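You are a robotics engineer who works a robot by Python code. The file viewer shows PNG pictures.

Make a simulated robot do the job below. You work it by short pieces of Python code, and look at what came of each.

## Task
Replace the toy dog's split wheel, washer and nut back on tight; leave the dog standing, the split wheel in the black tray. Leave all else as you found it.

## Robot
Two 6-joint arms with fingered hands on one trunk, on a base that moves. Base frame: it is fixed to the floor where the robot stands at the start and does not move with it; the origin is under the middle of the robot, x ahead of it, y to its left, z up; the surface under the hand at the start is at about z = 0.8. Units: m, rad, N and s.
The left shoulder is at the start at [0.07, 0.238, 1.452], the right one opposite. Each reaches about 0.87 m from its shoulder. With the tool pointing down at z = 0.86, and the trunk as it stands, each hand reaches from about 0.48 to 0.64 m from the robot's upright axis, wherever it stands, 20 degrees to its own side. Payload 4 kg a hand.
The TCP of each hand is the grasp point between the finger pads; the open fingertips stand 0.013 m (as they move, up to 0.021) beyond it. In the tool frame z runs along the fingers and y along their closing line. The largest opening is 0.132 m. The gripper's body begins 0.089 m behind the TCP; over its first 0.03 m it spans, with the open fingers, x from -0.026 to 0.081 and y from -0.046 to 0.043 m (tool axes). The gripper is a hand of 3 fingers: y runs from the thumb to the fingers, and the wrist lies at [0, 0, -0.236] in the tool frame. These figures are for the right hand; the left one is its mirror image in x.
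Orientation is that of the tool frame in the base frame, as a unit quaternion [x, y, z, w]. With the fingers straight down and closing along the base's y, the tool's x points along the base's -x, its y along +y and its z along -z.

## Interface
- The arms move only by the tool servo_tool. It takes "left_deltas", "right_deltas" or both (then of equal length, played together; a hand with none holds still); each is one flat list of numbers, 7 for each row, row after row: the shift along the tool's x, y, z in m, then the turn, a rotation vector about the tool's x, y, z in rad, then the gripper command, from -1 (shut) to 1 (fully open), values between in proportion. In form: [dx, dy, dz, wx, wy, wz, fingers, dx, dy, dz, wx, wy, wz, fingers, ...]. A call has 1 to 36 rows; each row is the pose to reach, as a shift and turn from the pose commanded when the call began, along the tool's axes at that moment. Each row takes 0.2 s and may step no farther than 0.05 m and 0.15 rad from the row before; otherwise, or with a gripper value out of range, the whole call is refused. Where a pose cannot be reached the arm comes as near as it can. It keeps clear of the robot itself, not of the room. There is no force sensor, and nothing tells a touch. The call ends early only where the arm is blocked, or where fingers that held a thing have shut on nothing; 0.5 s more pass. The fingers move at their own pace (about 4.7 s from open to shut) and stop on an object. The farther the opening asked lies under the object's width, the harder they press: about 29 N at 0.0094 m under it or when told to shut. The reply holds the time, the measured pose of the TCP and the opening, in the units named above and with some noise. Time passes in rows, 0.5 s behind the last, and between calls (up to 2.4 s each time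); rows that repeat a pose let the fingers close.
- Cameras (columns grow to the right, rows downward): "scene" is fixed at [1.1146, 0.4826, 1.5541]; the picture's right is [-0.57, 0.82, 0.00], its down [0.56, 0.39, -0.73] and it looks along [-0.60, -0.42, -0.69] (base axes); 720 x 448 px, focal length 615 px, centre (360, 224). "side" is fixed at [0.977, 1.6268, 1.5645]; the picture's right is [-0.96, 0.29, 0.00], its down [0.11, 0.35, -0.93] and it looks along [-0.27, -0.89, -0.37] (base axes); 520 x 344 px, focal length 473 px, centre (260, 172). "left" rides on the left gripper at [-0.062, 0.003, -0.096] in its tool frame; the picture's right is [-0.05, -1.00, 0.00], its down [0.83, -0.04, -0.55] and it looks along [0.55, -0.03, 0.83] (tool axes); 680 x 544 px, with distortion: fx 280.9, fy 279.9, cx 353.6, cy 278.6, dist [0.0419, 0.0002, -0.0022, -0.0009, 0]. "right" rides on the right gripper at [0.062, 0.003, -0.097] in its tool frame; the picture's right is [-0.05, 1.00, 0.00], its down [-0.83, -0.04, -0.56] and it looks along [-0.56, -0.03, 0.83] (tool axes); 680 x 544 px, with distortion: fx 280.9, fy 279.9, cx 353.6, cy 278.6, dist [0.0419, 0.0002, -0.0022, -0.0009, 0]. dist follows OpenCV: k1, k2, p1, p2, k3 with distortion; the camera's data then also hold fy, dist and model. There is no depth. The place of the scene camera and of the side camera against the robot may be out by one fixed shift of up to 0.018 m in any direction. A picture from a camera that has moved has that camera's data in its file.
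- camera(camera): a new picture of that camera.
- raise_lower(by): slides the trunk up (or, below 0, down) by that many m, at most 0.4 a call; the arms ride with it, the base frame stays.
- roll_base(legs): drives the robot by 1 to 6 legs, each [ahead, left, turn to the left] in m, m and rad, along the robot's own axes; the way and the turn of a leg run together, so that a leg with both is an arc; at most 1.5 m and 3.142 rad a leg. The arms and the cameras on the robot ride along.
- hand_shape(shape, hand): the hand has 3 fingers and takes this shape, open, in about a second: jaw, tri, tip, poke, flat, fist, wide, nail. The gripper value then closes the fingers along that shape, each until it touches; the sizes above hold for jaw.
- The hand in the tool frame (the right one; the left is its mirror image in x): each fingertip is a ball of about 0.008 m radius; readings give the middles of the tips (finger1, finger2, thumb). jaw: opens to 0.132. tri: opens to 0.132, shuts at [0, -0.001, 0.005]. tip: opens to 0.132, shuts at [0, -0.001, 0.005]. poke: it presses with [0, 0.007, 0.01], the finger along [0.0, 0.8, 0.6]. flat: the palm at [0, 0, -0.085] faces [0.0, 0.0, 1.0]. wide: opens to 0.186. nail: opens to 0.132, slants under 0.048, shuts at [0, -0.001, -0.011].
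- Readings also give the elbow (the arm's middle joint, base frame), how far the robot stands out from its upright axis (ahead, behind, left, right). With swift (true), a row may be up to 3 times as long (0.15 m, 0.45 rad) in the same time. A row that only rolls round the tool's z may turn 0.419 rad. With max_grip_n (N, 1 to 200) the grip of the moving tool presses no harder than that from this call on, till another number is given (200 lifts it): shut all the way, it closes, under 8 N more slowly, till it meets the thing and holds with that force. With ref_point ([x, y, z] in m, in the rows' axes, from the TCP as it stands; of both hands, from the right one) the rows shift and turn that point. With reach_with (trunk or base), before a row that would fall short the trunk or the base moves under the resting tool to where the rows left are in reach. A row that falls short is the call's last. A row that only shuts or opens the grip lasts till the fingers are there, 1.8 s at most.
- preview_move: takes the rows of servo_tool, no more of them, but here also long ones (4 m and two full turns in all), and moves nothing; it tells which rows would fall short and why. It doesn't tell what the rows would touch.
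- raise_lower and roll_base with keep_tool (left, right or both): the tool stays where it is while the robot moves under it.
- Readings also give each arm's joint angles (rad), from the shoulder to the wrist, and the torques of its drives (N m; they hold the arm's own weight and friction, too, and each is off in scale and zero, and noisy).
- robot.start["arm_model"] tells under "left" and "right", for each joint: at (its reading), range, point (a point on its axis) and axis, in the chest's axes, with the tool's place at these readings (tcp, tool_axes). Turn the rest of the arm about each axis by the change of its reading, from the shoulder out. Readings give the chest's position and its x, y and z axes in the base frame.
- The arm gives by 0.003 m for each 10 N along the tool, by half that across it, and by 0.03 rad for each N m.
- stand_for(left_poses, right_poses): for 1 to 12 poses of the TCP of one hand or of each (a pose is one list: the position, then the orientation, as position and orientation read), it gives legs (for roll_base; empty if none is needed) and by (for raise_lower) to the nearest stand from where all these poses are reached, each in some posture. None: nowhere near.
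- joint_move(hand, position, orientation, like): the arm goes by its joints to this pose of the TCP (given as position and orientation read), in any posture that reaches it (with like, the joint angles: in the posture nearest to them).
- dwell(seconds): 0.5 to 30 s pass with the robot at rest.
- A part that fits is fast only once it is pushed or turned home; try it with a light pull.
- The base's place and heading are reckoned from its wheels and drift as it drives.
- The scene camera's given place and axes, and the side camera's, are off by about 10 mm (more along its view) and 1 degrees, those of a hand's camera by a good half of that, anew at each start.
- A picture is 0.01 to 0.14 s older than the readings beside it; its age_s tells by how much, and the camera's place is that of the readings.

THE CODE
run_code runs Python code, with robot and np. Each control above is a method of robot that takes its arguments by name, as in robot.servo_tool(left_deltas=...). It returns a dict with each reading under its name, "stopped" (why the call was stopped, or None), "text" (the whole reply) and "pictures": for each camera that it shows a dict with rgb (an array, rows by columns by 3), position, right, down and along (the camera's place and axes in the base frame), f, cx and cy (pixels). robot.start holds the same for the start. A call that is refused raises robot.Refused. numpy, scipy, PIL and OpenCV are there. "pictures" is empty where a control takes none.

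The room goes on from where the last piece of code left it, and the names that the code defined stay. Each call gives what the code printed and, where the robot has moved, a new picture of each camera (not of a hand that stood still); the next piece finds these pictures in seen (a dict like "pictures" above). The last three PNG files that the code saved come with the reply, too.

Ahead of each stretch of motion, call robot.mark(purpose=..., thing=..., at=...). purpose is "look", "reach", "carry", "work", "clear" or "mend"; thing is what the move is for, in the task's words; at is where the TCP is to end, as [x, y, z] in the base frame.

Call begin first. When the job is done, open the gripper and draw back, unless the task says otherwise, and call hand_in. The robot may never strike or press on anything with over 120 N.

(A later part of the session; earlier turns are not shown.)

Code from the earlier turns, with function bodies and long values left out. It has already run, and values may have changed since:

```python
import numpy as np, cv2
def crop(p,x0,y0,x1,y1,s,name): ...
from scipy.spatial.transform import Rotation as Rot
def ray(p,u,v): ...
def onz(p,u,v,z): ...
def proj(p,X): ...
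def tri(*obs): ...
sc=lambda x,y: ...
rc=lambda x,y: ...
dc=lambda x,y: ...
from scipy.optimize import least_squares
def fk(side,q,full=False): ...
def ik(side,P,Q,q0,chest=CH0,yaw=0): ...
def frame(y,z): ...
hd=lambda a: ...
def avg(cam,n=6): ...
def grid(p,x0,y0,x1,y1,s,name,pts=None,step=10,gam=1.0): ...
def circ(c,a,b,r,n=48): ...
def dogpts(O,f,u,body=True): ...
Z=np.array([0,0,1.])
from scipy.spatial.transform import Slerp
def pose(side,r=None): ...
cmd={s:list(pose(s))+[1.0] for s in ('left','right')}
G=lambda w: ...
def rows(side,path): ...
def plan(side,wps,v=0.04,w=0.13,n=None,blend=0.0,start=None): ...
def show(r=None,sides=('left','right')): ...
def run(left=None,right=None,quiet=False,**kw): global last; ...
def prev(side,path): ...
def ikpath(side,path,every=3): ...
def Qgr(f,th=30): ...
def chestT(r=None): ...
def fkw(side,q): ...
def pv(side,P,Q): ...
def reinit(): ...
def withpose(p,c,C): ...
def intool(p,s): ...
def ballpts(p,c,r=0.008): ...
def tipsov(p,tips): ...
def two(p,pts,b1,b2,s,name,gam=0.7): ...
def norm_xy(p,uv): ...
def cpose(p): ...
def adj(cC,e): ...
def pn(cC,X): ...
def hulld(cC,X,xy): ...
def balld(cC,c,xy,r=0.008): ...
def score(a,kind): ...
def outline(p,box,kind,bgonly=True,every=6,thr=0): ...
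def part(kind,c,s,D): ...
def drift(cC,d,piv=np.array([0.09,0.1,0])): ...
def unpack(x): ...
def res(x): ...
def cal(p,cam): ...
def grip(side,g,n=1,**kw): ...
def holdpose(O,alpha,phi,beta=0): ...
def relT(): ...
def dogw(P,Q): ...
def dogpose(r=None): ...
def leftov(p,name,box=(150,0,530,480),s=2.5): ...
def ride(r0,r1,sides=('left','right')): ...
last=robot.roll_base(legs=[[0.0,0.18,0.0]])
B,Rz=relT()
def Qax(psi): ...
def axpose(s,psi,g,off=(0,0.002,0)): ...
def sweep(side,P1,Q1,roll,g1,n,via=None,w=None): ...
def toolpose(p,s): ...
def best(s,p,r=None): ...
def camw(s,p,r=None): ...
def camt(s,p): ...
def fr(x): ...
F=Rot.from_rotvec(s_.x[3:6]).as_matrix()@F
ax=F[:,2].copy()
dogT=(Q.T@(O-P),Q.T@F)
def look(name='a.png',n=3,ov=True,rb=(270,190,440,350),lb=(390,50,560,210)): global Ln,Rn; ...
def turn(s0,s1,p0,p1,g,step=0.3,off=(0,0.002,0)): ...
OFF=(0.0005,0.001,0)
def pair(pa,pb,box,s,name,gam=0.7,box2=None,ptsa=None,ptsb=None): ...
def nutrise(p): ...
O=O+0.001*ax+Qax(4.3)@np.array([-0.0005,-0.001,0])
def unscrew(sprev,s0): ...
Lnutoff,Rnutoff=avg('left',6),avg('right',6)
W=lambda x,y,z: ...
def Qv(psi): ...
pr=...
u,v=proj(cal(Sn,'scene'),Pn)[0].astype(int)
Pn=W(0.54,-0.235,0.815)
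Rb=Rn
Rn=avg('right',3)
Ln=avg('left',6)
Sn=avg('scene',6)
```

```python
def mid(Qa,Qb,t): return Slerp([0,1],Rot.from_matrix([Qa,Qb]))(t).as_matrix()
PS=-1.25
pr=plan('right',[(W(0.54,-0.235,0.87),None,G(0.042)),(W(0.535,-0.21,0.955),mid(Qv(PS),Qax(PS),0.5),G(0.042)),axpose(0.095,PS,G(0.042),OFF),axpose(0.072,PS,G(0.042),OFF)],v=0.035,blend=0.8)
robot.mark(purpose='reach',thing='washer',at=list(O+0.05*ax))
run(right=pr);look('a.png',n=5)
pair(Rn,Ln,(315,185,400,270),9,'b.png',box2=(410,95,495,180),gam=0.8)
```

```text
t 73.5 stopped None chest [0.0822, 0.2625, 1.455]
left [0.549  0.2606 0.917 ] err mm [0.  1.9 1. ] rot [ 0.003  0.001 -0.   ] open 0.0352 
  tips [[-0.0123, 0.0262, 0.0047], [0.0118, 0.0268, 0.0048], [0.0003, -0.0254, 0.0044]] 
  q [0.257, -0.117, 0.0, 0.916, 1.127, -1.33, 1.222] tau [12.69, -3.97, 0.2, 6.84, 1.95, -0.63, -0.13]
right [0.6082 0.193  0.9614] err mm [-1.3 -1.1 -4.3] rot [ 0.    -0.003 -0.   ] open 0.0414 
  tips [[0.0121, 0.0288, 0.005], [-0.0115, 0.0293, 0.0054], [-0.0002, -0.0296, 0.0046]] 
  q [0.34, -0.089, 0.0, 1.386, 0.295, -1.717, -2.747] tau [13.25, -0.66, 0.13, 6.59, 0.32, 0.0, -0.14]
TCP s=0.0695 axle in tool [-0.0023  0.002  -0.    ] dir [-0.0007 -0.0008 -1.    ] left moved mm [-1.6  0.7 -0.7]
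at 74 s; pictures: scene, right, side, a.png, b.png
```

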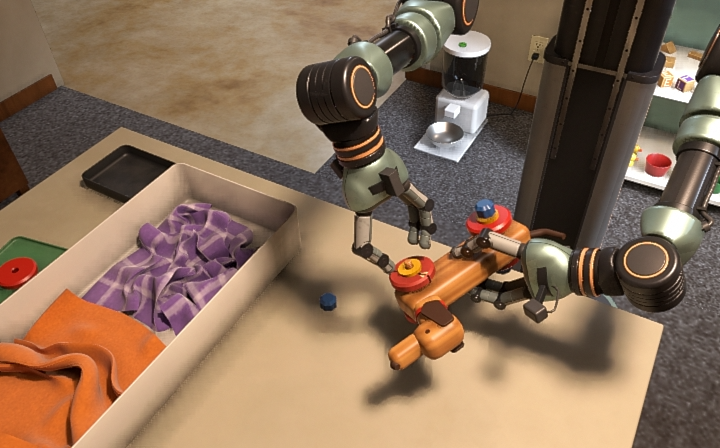

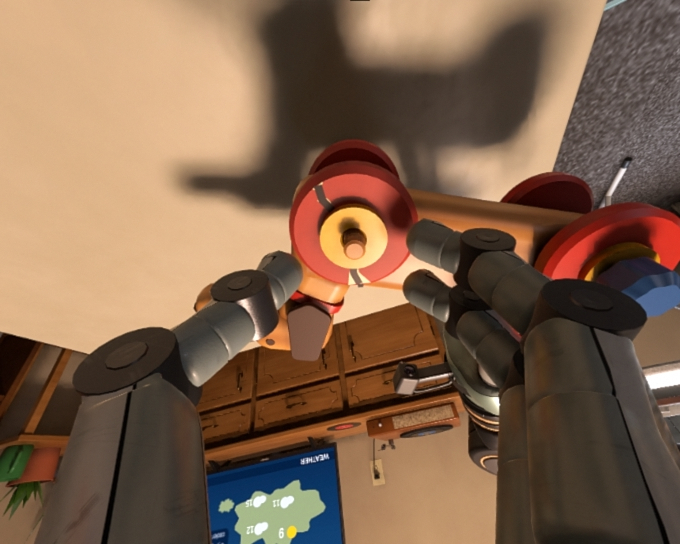

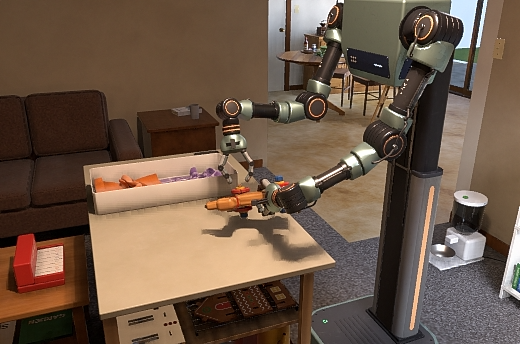

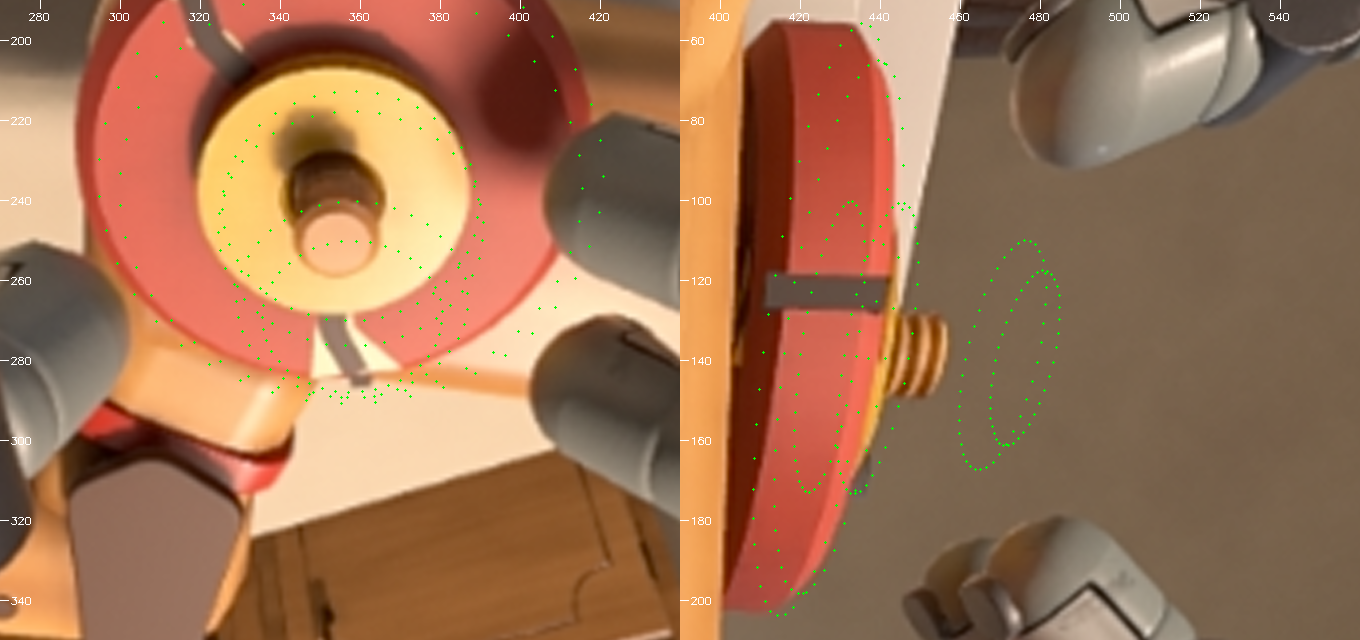

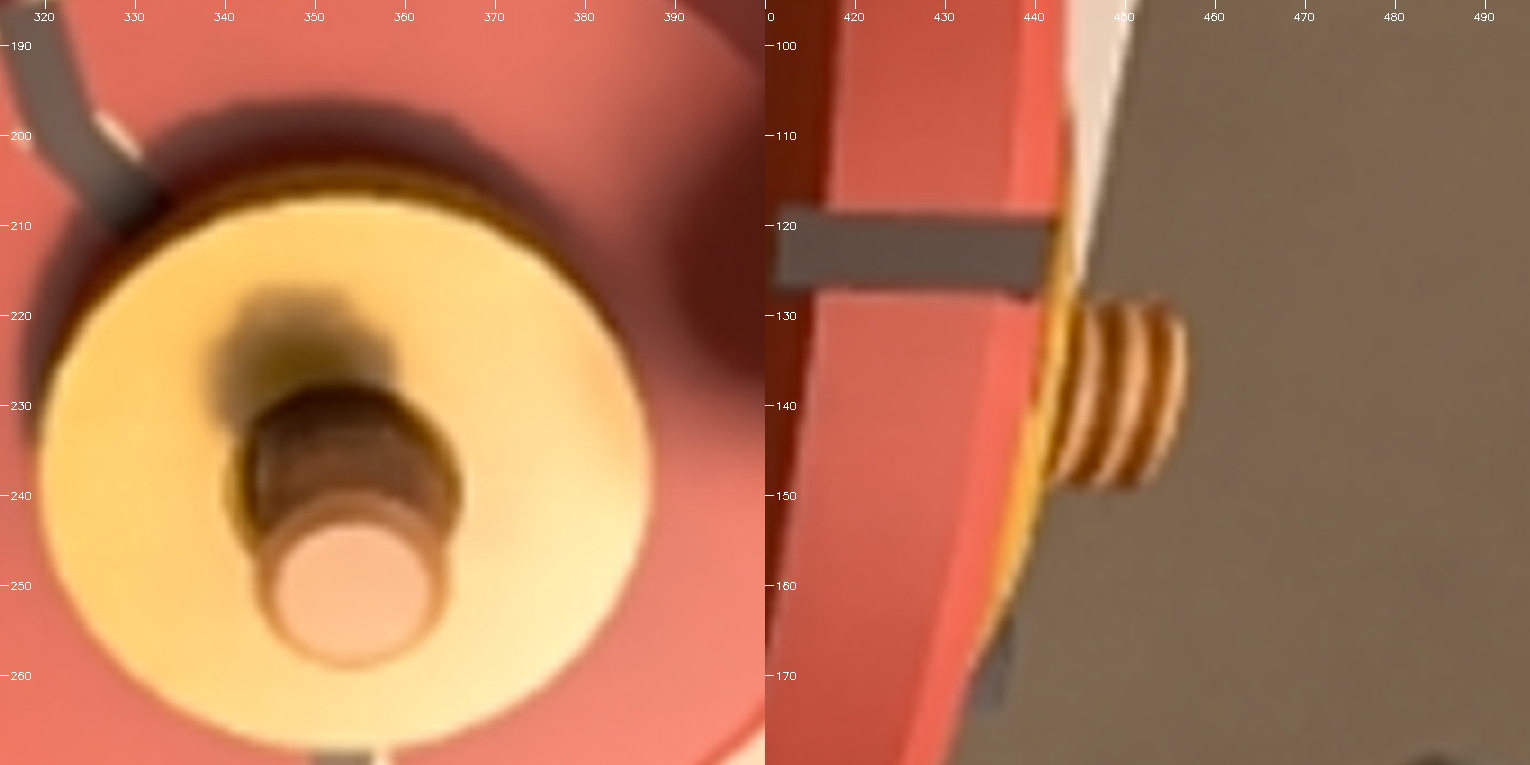

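```python
pR,pL=camw('right',Rn),camw('left',Ln)
tip,e=tri((pR,354.3,251.1),(pL,452.6,139.3));Pr,Qr_=best('right',Rn);print('stud tip',tip,e,'in tool',Qr_.T@(tip-Pr),'dog frame',(tip-O)@F)
def fitcirc(p,uv,n,r=None,c0=None,plane=None):
    """circle with normal n from outline pixels: radius known, or its plane known"""
    rs=[ray(p,*x) for x in uv]
    def f(x):
        c=x[:3];d=[np.linalg.norm(o+dd*((c-o)@n)/(dd@n)-c)-x[3] for o,dd in rs]
        return np.r_[d,10*(x[3]-r) if r else 10*((c-plane)@n)]
    s=least_squares(f,np.r_[c0,r or 0.02]);return s.x[:3],s.x[3],np.abs(s.fun).max()
wuv=[(319.4,238),(387.5,237),(353,206.6),(353,268.5),(329,216.3),(378,216.5),(329.5,259.5),(377,260)]
for d in (0.007,0.008,0.009):
    c,r_,e=fitcirc(pR,wuv,ax,c0=tip,plane=tip-d*ax);print('washer',d,(c-tip)@F,r_,e)
huv=[(293.5,228),(302,256),(330,279.5),(355,284.5),(385,275.5),(404,258),(300,200),(408,200)]
for d in (0.012,0.014):
    c,r_,e=fitcirc(pR,huv,ax,c0=tip,plane=tip-d*ax);print('wheel',d,(c-tip)@F,r_,e)
# heights seen by the left camera
dv=pL['position']-tip;dv-=ax*(dv@ax);dv/=np.linalg.norm(dv)
for nm,r_,ds in (('wheel face',0.0285,(0.012,0.013,0.014,0.015)),('washer top',0.0147,(0.007,0.008,0.009)),('tread',0.0315,(0.015,0.016,0.017,0.024,0.025,0.026))):
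    print(nm,ds,proj(pL,[tip-d*ax+r_*dv for d in ds]).round(1).tolist())
tw=np.array(last['right_fingertips'])@Qr_.T+Pr;grid(Ln,390,30,560,230,6,'a.png',tipsov(pL,tw),gam=0.8)
```

```text
stud tip [0.6066 0.1991 0.9451] [0.0002, 0.0002] in tool [0.0014 0.0008 0.0179] dog frame [ 0.0003 -0.0027  0.0509]
washer 0.007 [ 0.0009 -0.0019 -0.007 ] 0.015914731673771835 0.00011312587660645274
washer 0.008 [ 0.0009 -0.0014 -0.008 ] 0.01604870849971293 0.0001140782169335268
washer 0.009 [ 0.0008 -0.0009 -0.009 ] 0.016182685325665958 0.00011503055763035716
wheel 0.012 [ 0.0008 -0.0022 -0.012 ] 0.029153426166051526 0.0005851026426197496
wheel 0.014 [ 0.0007 -0.0012 -0.014 ] 0.02962445106629455 0.0005945560053531133
wheel face (0.012, 0.013, 0.014, 0.015) [[444.5, 138.5], [442.1, 138.5], [439.8, 138.4], [437.4, 138.3]]
washer top (0.007, 0.008, 0.009) [[447.1, 138.6], [445.0, 138.6], [442.9, 138.5]]
tread (0.015, 0.016, 0.017, 0.024, 0.025, 0.026) [[439.2, 138.4], [436.8, 138.3], [434.4, 138.2], [417.6, 137.7], [415.3, 137.6], [412.9, 137.5]]
at 74 s; pictures: a.png
```

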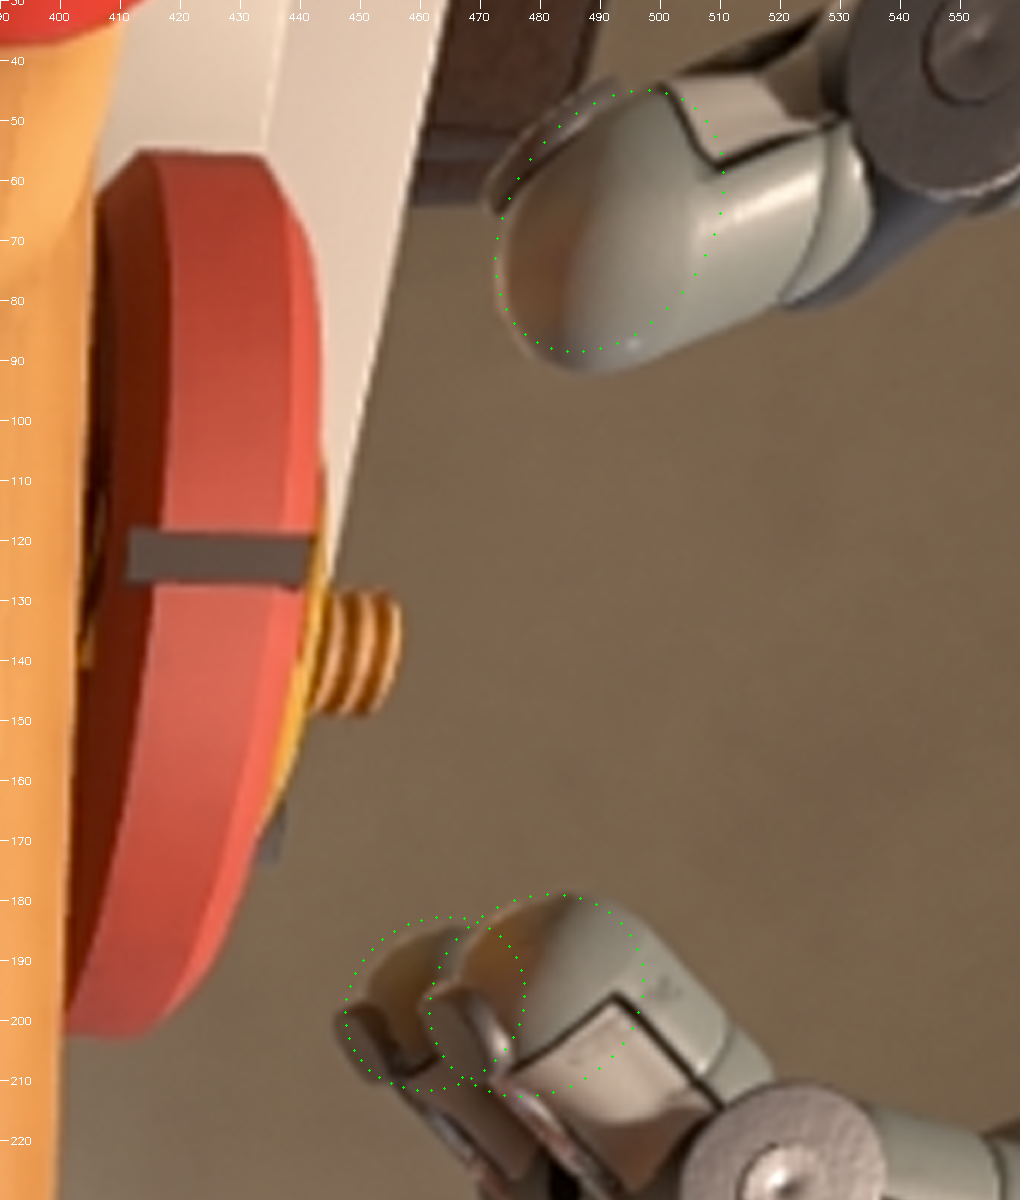

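```python
def sync(side='right',p=None):
    cmd[side][:2]=best(side,p or avg(side,1))
def toolmove(d,g=None,n=None,v=0.01,**kw):
    P,Q,g0=cmd['right'];return run(right=plan('right',[(P+Q@np.array(d,float),Q,g)],v=v,n=n),**kw)
O=tip-0.051*ax;P,Q=best('left',Ln);dogT=(Q.T@(O-P),dogT[1]);sync('right',Rn)
OFW=(0,0.0026,0)
robot.mark(purpose='reach',thing='washer',at=list(O+0.05*ax))
run(right=plan('right',[axpose(0.0500,PS,G(0.042),OFW)],v=0.01));look('a.png',ov=False);print(nutrise(Ln))
grip('right',-1,max_grip_n=8);look('b.png',ov=False)
```

```text
t 74.5 stopped None chest [0.0823, 0.2625, 1.455]
left [0.5491 0.2606 0.917 ] err mm [0.1 1.9 1. ] rot [ 0.003  0.001 -0.   ] open 0.0352 
  tips [[-0.0123, 0.0262, 0.0047], [0.0118, 0.0268, 0.0048], [0.0003, -0.0254, 0.0044]] 
  q [0.257, -0.117, 0.0, 0.918, 1.127, -1.33, 1.222] tau [12.19, -3.99, 0.24, 7.13, 1.96, -0.63, -0.14]
right [0.6132 0.1996 0.9464] err mm [4.1 0.7 2.6] rot [ 0.002 -0.001  0.   ] open 0.0414 
  tips [[0.0121, 0.0288, 0.005], [-0.0115, 0.0293, 0.0054], [-0.0002, -0.0296, 0.0046]] 
  q [0.353, -0.098, 0.0, 1.318, 0.286, -1.66, -2.761] tau [12.98, -1.9, 0.09, 6.67, 0.24, -0.03, -0.13]
TCP s=0.0523 axle in tool [ 0.002   0.0046 -0.    ] dir [-0.0005  0.0002 -1.    ] left moved mm [ 0.1  0.1 -0. ]
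[499.9 443.2]
t 76.6 stopped None chest [0.0821, 0.2625, 1.455]
left [0.5492 0.2607 0.9168] err mm [0.2 2.  0.8] rot [0.003 0.002 0.002] open 0.0352 
  tips [[-0.0123, 0.0262, 0.0047], [0.0118, 0.0268, 0.0048], [0.0003, -0.0254, 0.0044]] 
  q [0.257, -0.117, 0.0, 0.918, 1.126, -1.328, 1.225] tau [12.78, -4.76, 0.24, 6.84, 2.07, -0.97, -0.24]
right [0.6127 0.1994 0.9468] err mm [3.6 0.5 3. ] rot [ 0.003 -0.003  0.001] open 0.0107 
  tips [[0.0117, 0.0163, 0.0053], [-0.0113, 0.0164, 0.006], [0.0005, -0.0116, 0.0042]] 
  q [0.351, -0.098, 0.0, 1.319, 0.286, -1.662, -2.761] tau [13.4, -1.83, -0.16, 6.41, 0.19, 0.15, -0.12]
TCP s=0.0531 axle in tool [ 0.0018  0.0038 -0.    ] dir [-0.0015 -0.0025 -1.    ] left moved mm [ 0.2  0.2 -0.4]
at 77 s; pictures: scene, right, side, a.png, b.png
```

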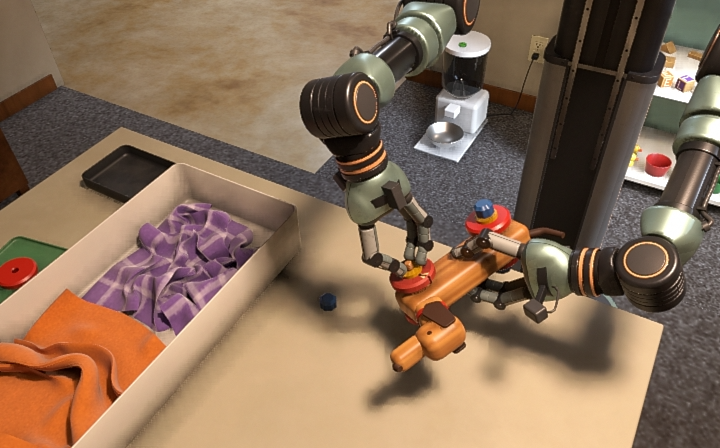

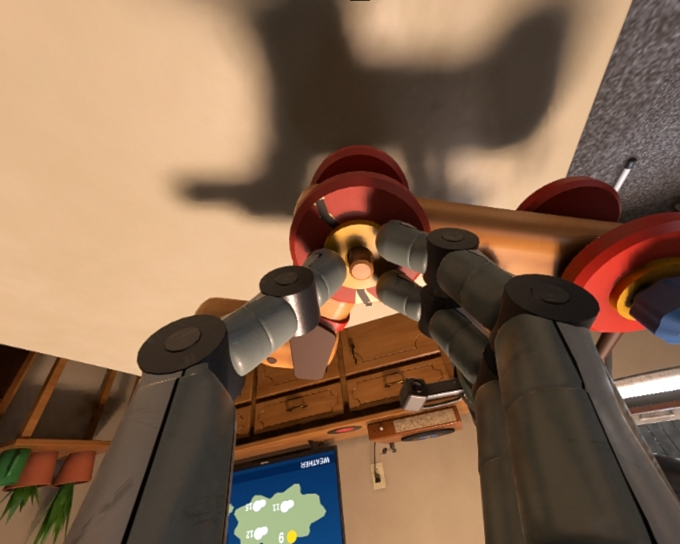

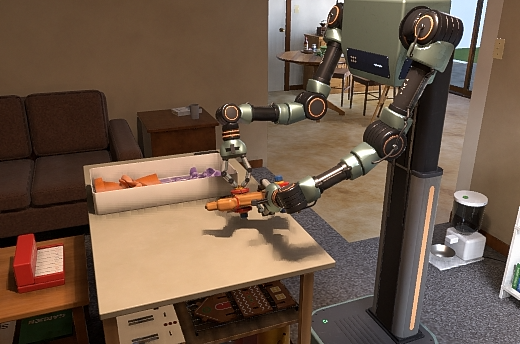

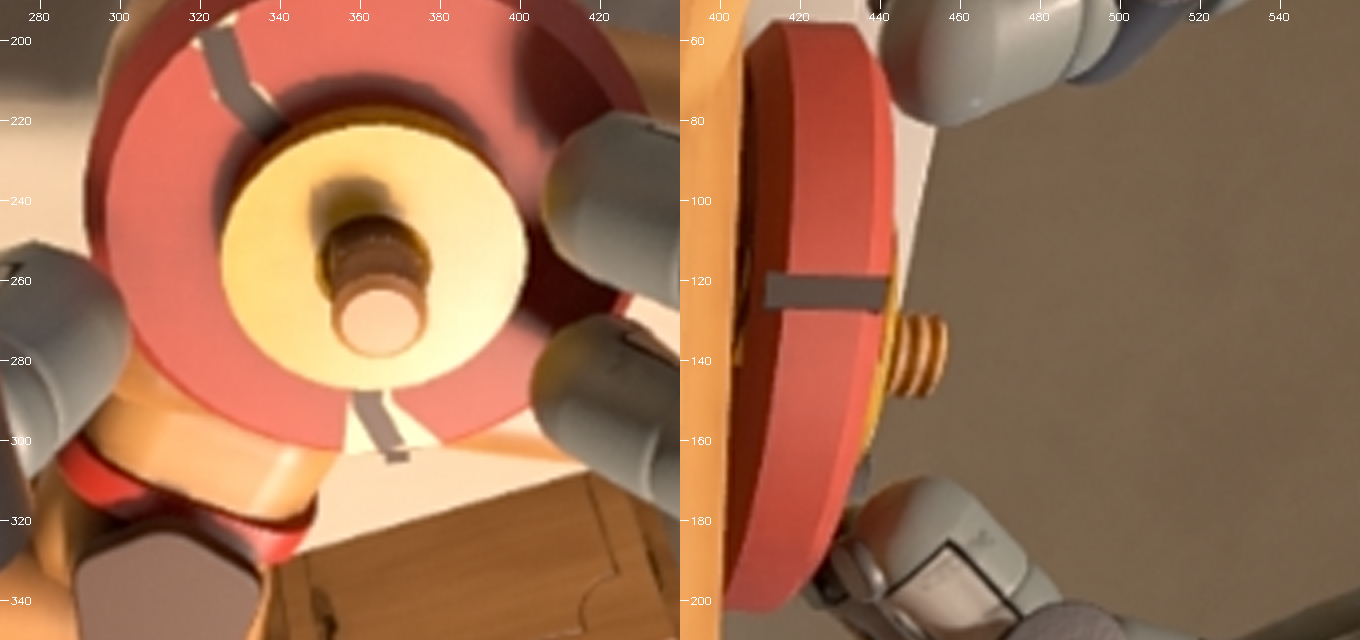

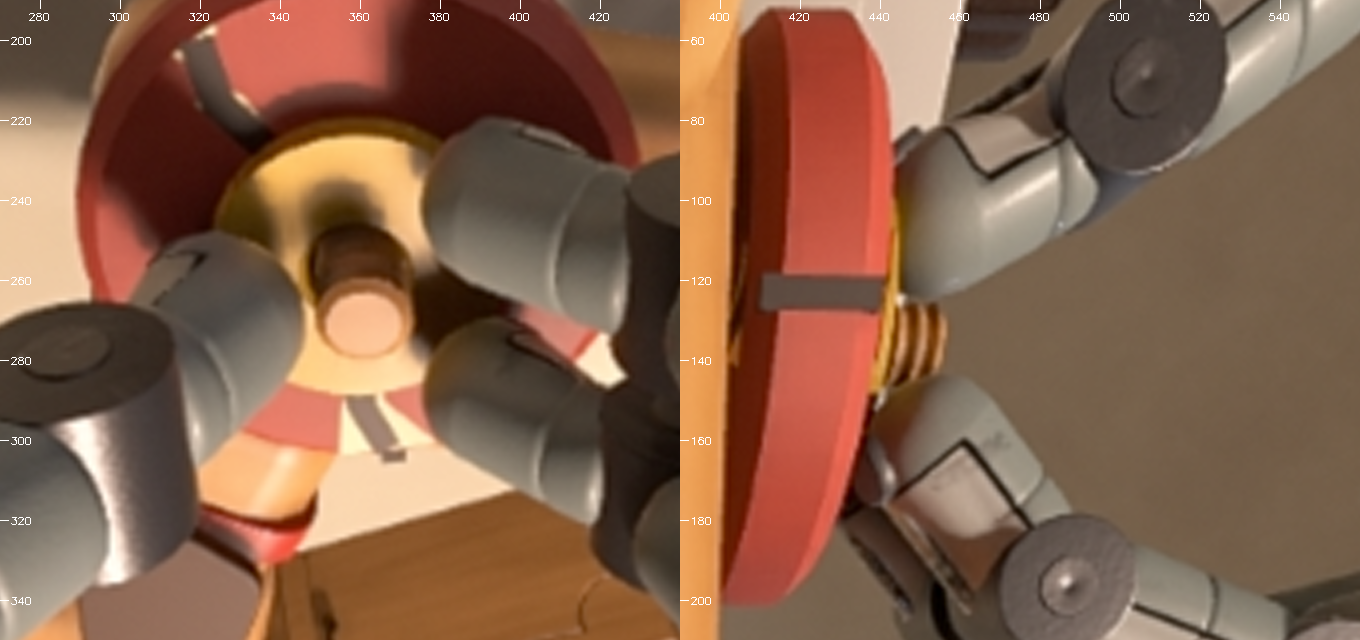

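```python
robot.mark(purpose='work',thing='washer',at=list(O+0.057*ax))
toolmove([0,0,-0.005],n=2);look('a.png',ov=False,n=5)
pair(Rn,Ln,(305,200,415,310),7,'b.png',box2=(405,80,515,190),gam=0.8)
```

```text
t 77.6 stopped None chest [0.0821, 0.2624, 1.455]
left [0.5492 0.2604 0.9173] err mm [0.2 1.7 1.3] rot [ 0.002 -0.001  0.001] open 0.0352 
  tips [[-0.0123, 0.0262, 0.0047], [0.0118, 0.0268, 0.0048], [0.0003, -0.0254, 0.0044]] 
  q [0.258, -0.117, 0.0, 0.916, 1.127, -1.328, 1.222] tau [12.33, -3.53, 0.27, 6.44, 1.71, -0.72, -0.13]
right [0.6101 0.1966 0.9506] err mm [ 0.8 -0.5  2.1] rot [ 0.003 -0.003  0.001] open 0.0108 
  tips [[0.0117, 0.0163, 0.0053], [-0.0113, 0.0164, 0.006], [0.0005, -0.0116, 0.0042]] 
  q [0.346, -0.093, 0.0, 1.339, 0.291, -1.676, -2.758] tau [14.38, -0.25, 0.22, 6.16, 0.15, 0.06, -0.1]
TCP s=0.0569 axle in tool [ 0.0007  0.0031 -0.    ] dir [-0.0024  0.0001 -1.    ] left moved mm [0.3 0.1 0.4]
at 78 s; pictures: scene, right, side, a.png, b.png
```

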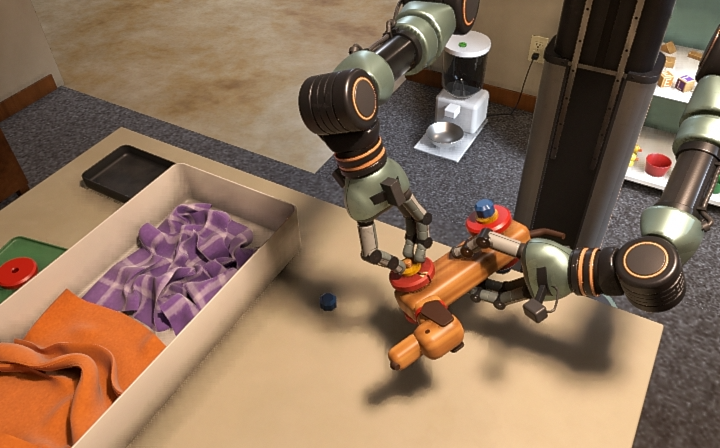

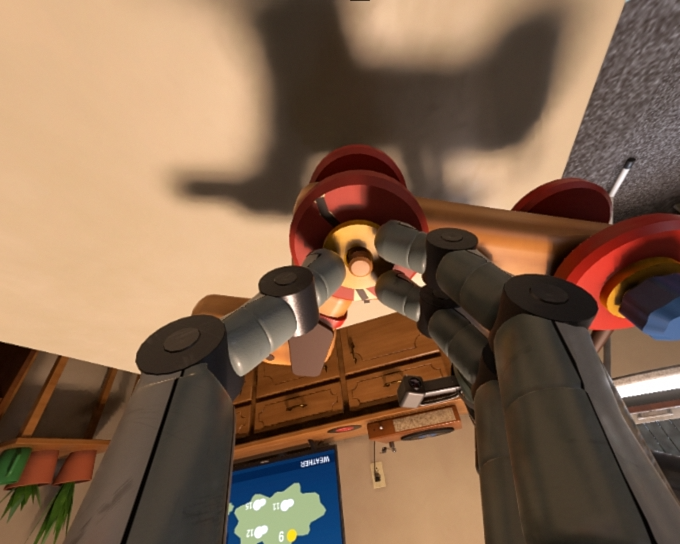

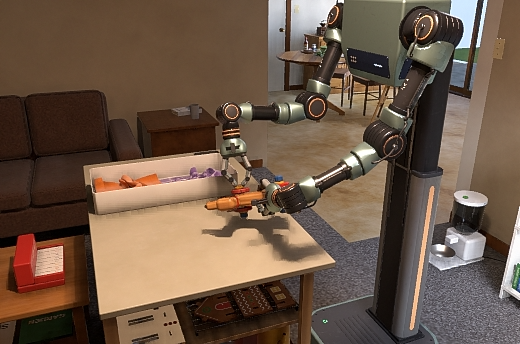

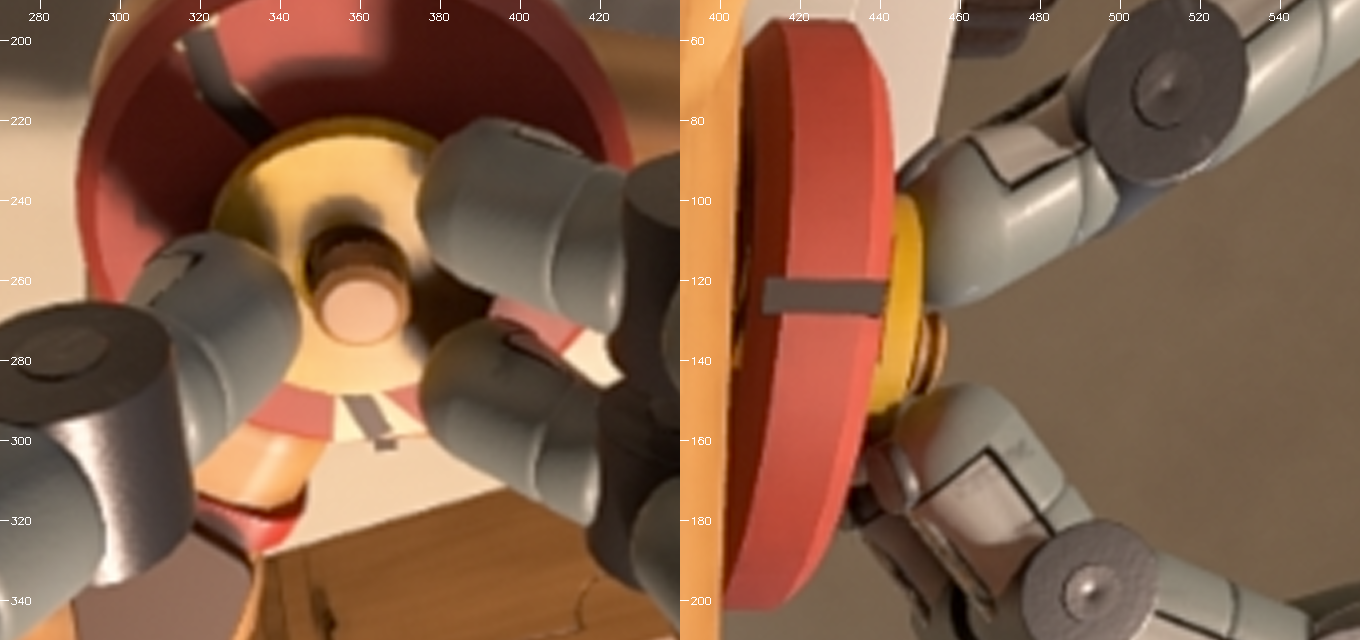

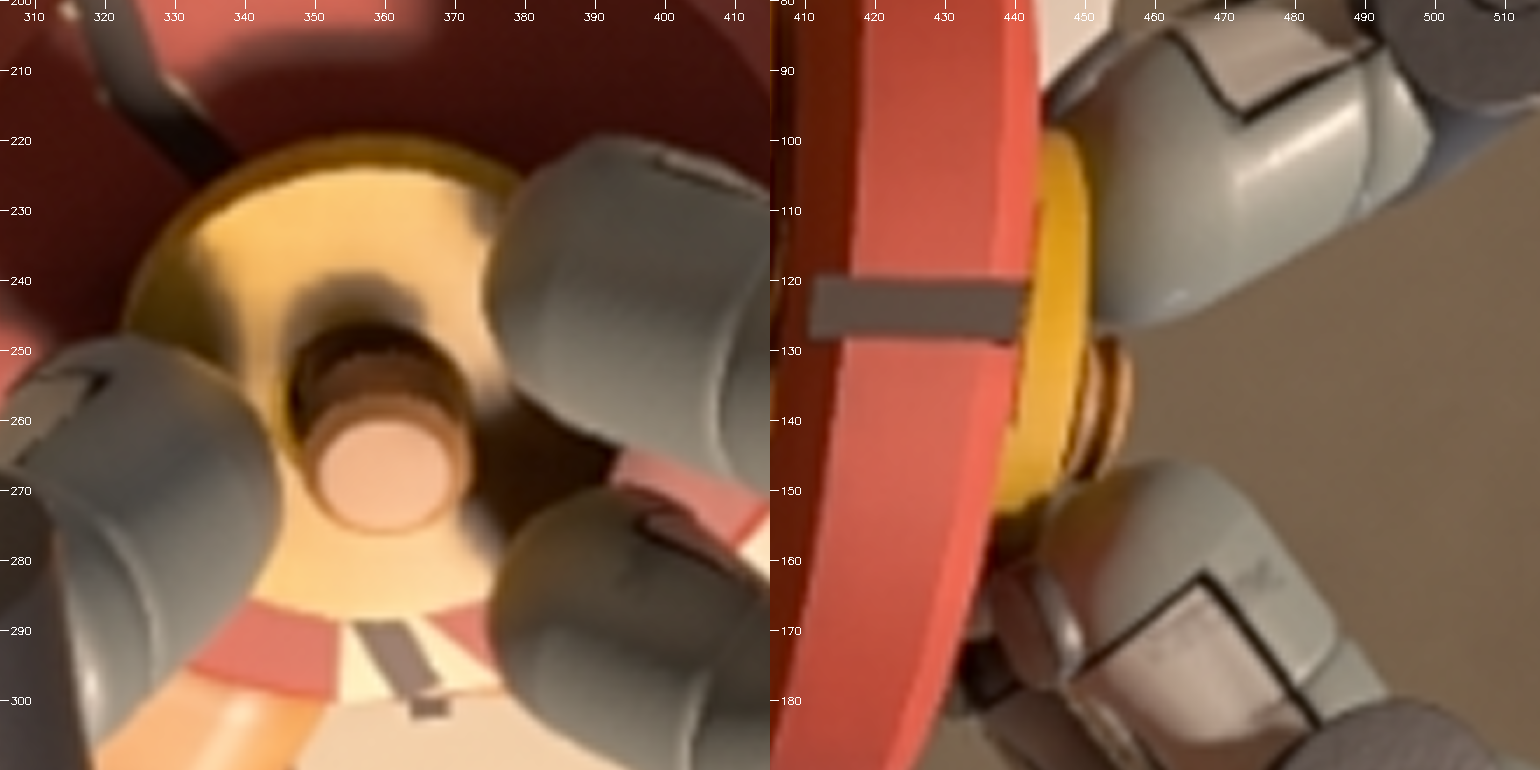

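```python
P,Q,_=cmd['right'];Pw=W(0.465,-0.235,0.820)
p1=[(P+Q@np.array([-0.001,0,-d]),Q,-1) for d in (0.004,0.011,0.019)]
pr=p1+plan('right',[(P+Q@np.array([0.005,0,-0.035]),None,-1),(W(0.50,-0.215,0.945),mid(Qax(PS),Qv(PS),0.7),-1),(W(0.465,-0.235,0.86),Qv(PS),-1),(Pw,None,-1)],v=0.028,blend=0.8,start=p1[-1])
prev('right',pr)
robot.mark(purpose='carry',thing='washer',at=list(Pw-[0,0,0.004]))
run(right=pr)
Rb=Rn;Rn=avg('right',3);Sn=avg('scene',4);u,v=proj(cal(Sn,'scene'),Pw)[0].astype(int)
pair(Rn,Sn,(290,180,430,320),5,'a.png',box2=(u-70,v-80,u+70,v+60));print(best('right',Rn)[0])
```

```text
every row is in reach
right fingertips at the last pose, as now bent (base frame): [[0.546, 0.063, 0.817], [0.551, 0.086, 0.816], [0.577, 0.068, 0.818]]
t 80.7 stopped None chest [0.082, 0.2623, 1.455]
left [0.5491 0.2605 0.9171] err mm [0.1 1.8 1.1] rot [ 0.005 -0.001  0.001] open 0.0352 
  tips [[-0.0123, 0.0262, 0.0047], [0.0118, 0.0268, 0.0048], [0.0003, -0.0254, 0.0044]] 
  q [0.258, -0.117, 0.0, 0.916, 1.127, -1.33, 1.222] tau [12.13, -3.91, 0.25, 7.15, 1.95, -0.65, -0.13]
right [0.5632 0.0713 0.8213] err mm [-1.   1.   1.3] rot [-0.003  0.008 -0.006] open 0.0108 
  tips [[0.0118, 0.0163, 0.005], [-0.0124, 0.0162, 0.0064], [0.0005, -0.0116, 0.0042]] 
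  q [0.188, -0.014, 0.0, 1.203, -0.016, -1.395, -2.813] tau [10.62, -0.14, 0.13, 6.19, -0.09, -0.1, -0.09]
[0.5624 0.0712 0.8221]
at 81 s; pictures: scene, right, side, a.png
```

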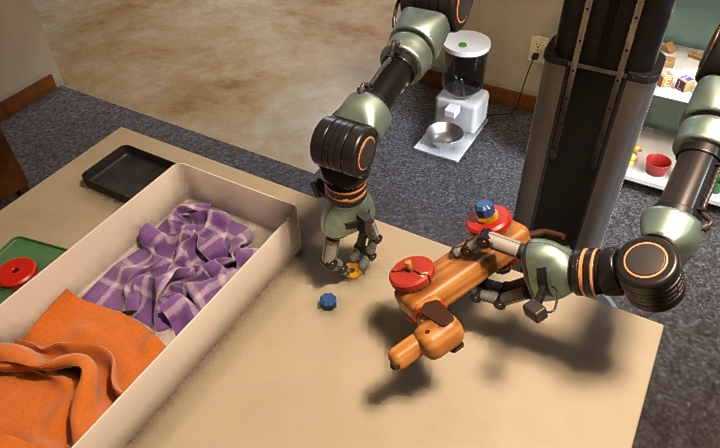

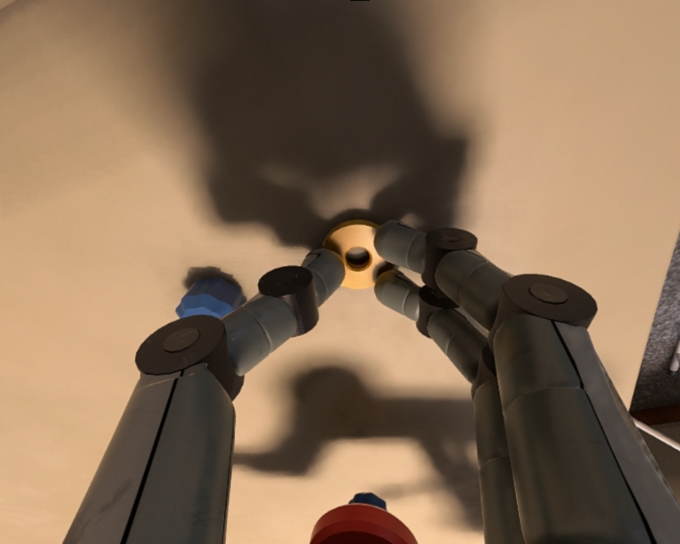

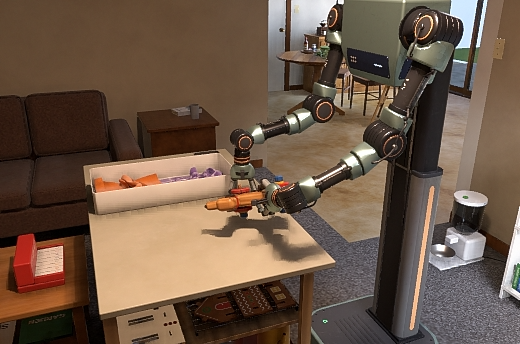

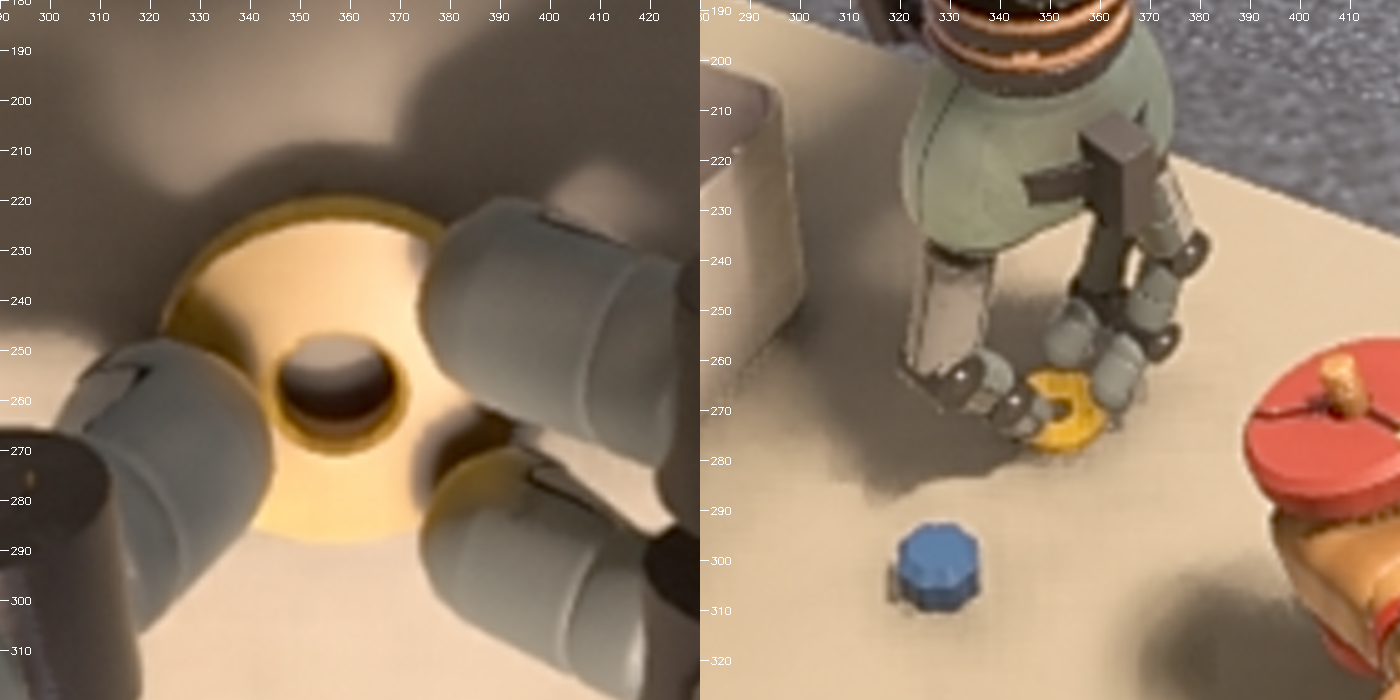

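```python
Rwheld=Rn
toolmove([0,0,0.0045],n=2,quiet=True);print(pose('right')[0],last['right_joint torques'])
robot.mark(purpose='clear',thing='washer',at=list(Pw+[0,0,0.04]))
grip('right',G(0.034))
Rn=avg('right',3);Rwset=camw('right',Rn);pair(Rwheld,Rn,(290,190,430,330),5,'a.png');print(best('right',Rn)[0]);wset=best('right',Rn)
```

```text
[0.5649 0.0709 0.8176] [10.91, -0.34, 0.27, 5.59, 0.0, -0.12, -0.13]
t 82.4 stopped None chest [0.0818, 0.2622, 1.455]
left [0.5489 0.2605 0.9171] err mm [-0.1  1.8  1.1] rot [ 0.005 -0.001  0.001] open 0.0352 
  tips [[-0.0123, 0.0262, 0.0047], [0.0118, 0.0268, 0.0048], [0.0003, -0.0254, 0.0044]] 
  q [0.258, -0.117, 0.0, 0.916, 1.127, -1.33, 1.222] tau [12.34, -4.0, 0.26, 6.96, 1.94, -0.61, -0.13]
right [0.5646 0.071  0.8174] err mm [0.4 0.7 1.9] rot [-0.004  0.005 -0.006] open 0.0337 
  tips [[0.0128, 0.0249, 0.0051], [-0.0121, 0.0253, 0.0061], [-0.0002, -0.0263, 0.0036]] 
  q [0.195, -0.012, 0.0, 1.178, -0.016, -1.377, -2.813] tau [11.3, 0.28, 0.0, 5.81, -0.03, -0.11, -0.12]
[0.5642 0.0716 0.8181]
at 82 s; pictures: scene, right, side, a.png
```

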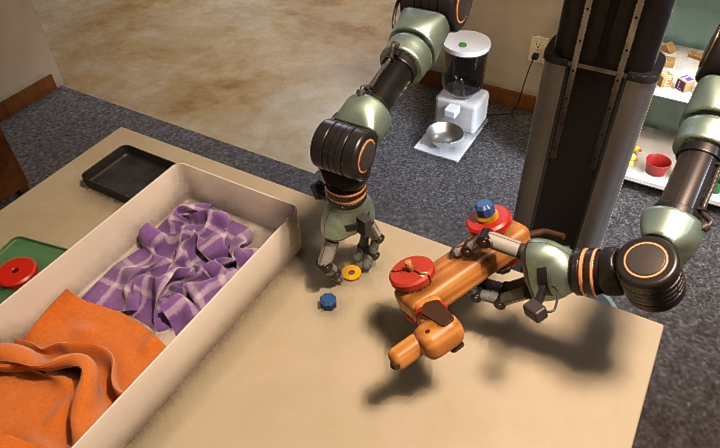

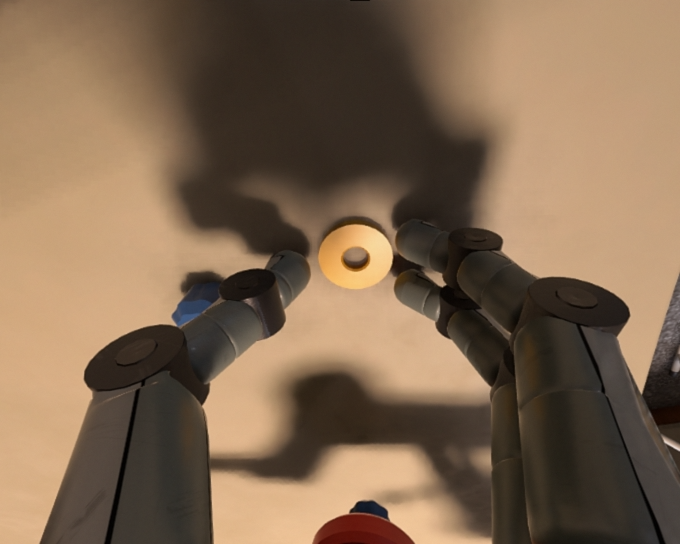

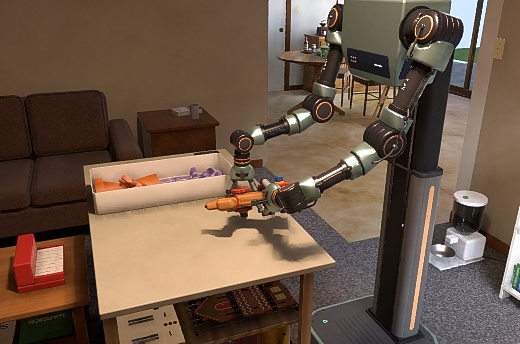

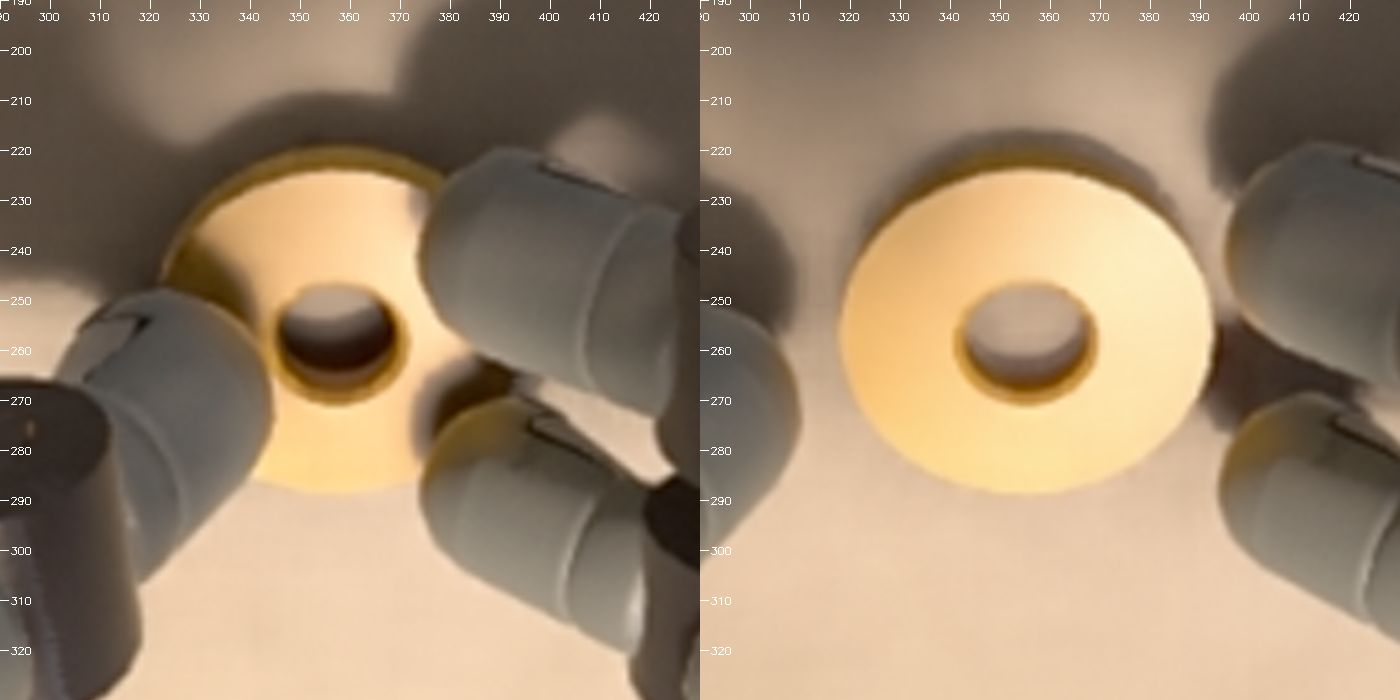

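```python
cmd['right'][0]=cmd['right'][0]+[0.001,0.0004,0.002]
PW=1.6;OFR=(0,0.001,0)
P,Q,g=cmd['right'];p1=[(P+[0,0,0.012],Q,G(0.038))]
def sweep2(start,wps,roll,n,blend=0.6):
    Rr=lambda a:Rot.from_rotvec([0,0,a]).as_matrix()
    pth=plan('right',wps,n=n,blend=blend,start=start);sp=np.ones(n);sp[0]=sp[-1]=.5;t=np.cumsum(sp)/sp.sum()
    return [(P,Q@Rr(roll*ti),g) for (P,Q,g),ti in zip(pth,t)]
pr=p1+sweep2(p1[-1],[(W(0.47,-0.235,0.88),None,G(0.05)),(W(0.505,-0.21,0.965),mid(Qv(PS),Qax(PS),0.5),G(0.07)),(axpose(0.10,PW,0,OFR)[0],Qax(PS),G(0.078)),(axpose(0.056,PW,0,OFR)[0],Qax(PS),G(0.078))],PW-PS,22)
prev('right',pr)
robot.mark(purpose='reach',thing='split wheel',at=list(O+0.036*ax))
run(right=pr,max_grip_n=20);look('a.png',n=4,ov=False,rb=(220,160,500,360),lb=(380,20,480,220))
pair(Rn,Ln,(315,215,400,300),9,'b.png',box2=(410,95,495,180),gam=0.8)
```

```text
every row is in reach
right fingertips at the last pose, as now bent (base frame): [[0.63, 0.212, 0.949], [0.631, 0.19, 0.939], [0.58, 0.197, 0.946]]
t 87.6 stopped None chest [0.082, 0.2624, 1.455]
left [0.5488 0.2606 0.9171] err mm [-0.2  1.9  1.1] rot [ 0.005 -0.001  0.001] open 0.0352 
  tips [[-0.0123, 0.0262, 0.0047], [0.0118, 0.0268, 0.0048], [0.0003, -0.0254, 0.0044]] 
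  q [0.257, -0.117, 0.0, 0.916, 1.127, -1.33, 1.222] tau [12.57, -3.9, 0.24, 6.93, 1.93, -0.61, -0.13]
right [0.6048 0.1963 0.9493] err mm [-1.  -0.9 -0.5] rot [-0.001  0.001  0.002] open 0.0776 
  tips [[0.0118, 0.047, 0.0052], [-0.0123, 0.0477, 0.0049], [0.0002, -0.0479, 0.004]] 
  q [0.328, -0.098, 0.0, 1.361, 0.284, -1.684, 0.094] tau [12.97, -1.99, 0.34, 6.02, 0.28, -0.16, -0.09]
TCP s=0.0557 axle in tool [ 0.0007  0.0017 -0.    ] dir [-0.0038 -0.0024 -1.    ] left moved mm [-0.1  0.   0.1]
at 88 s; pictures: scene, right, side, a.png, b.png
```

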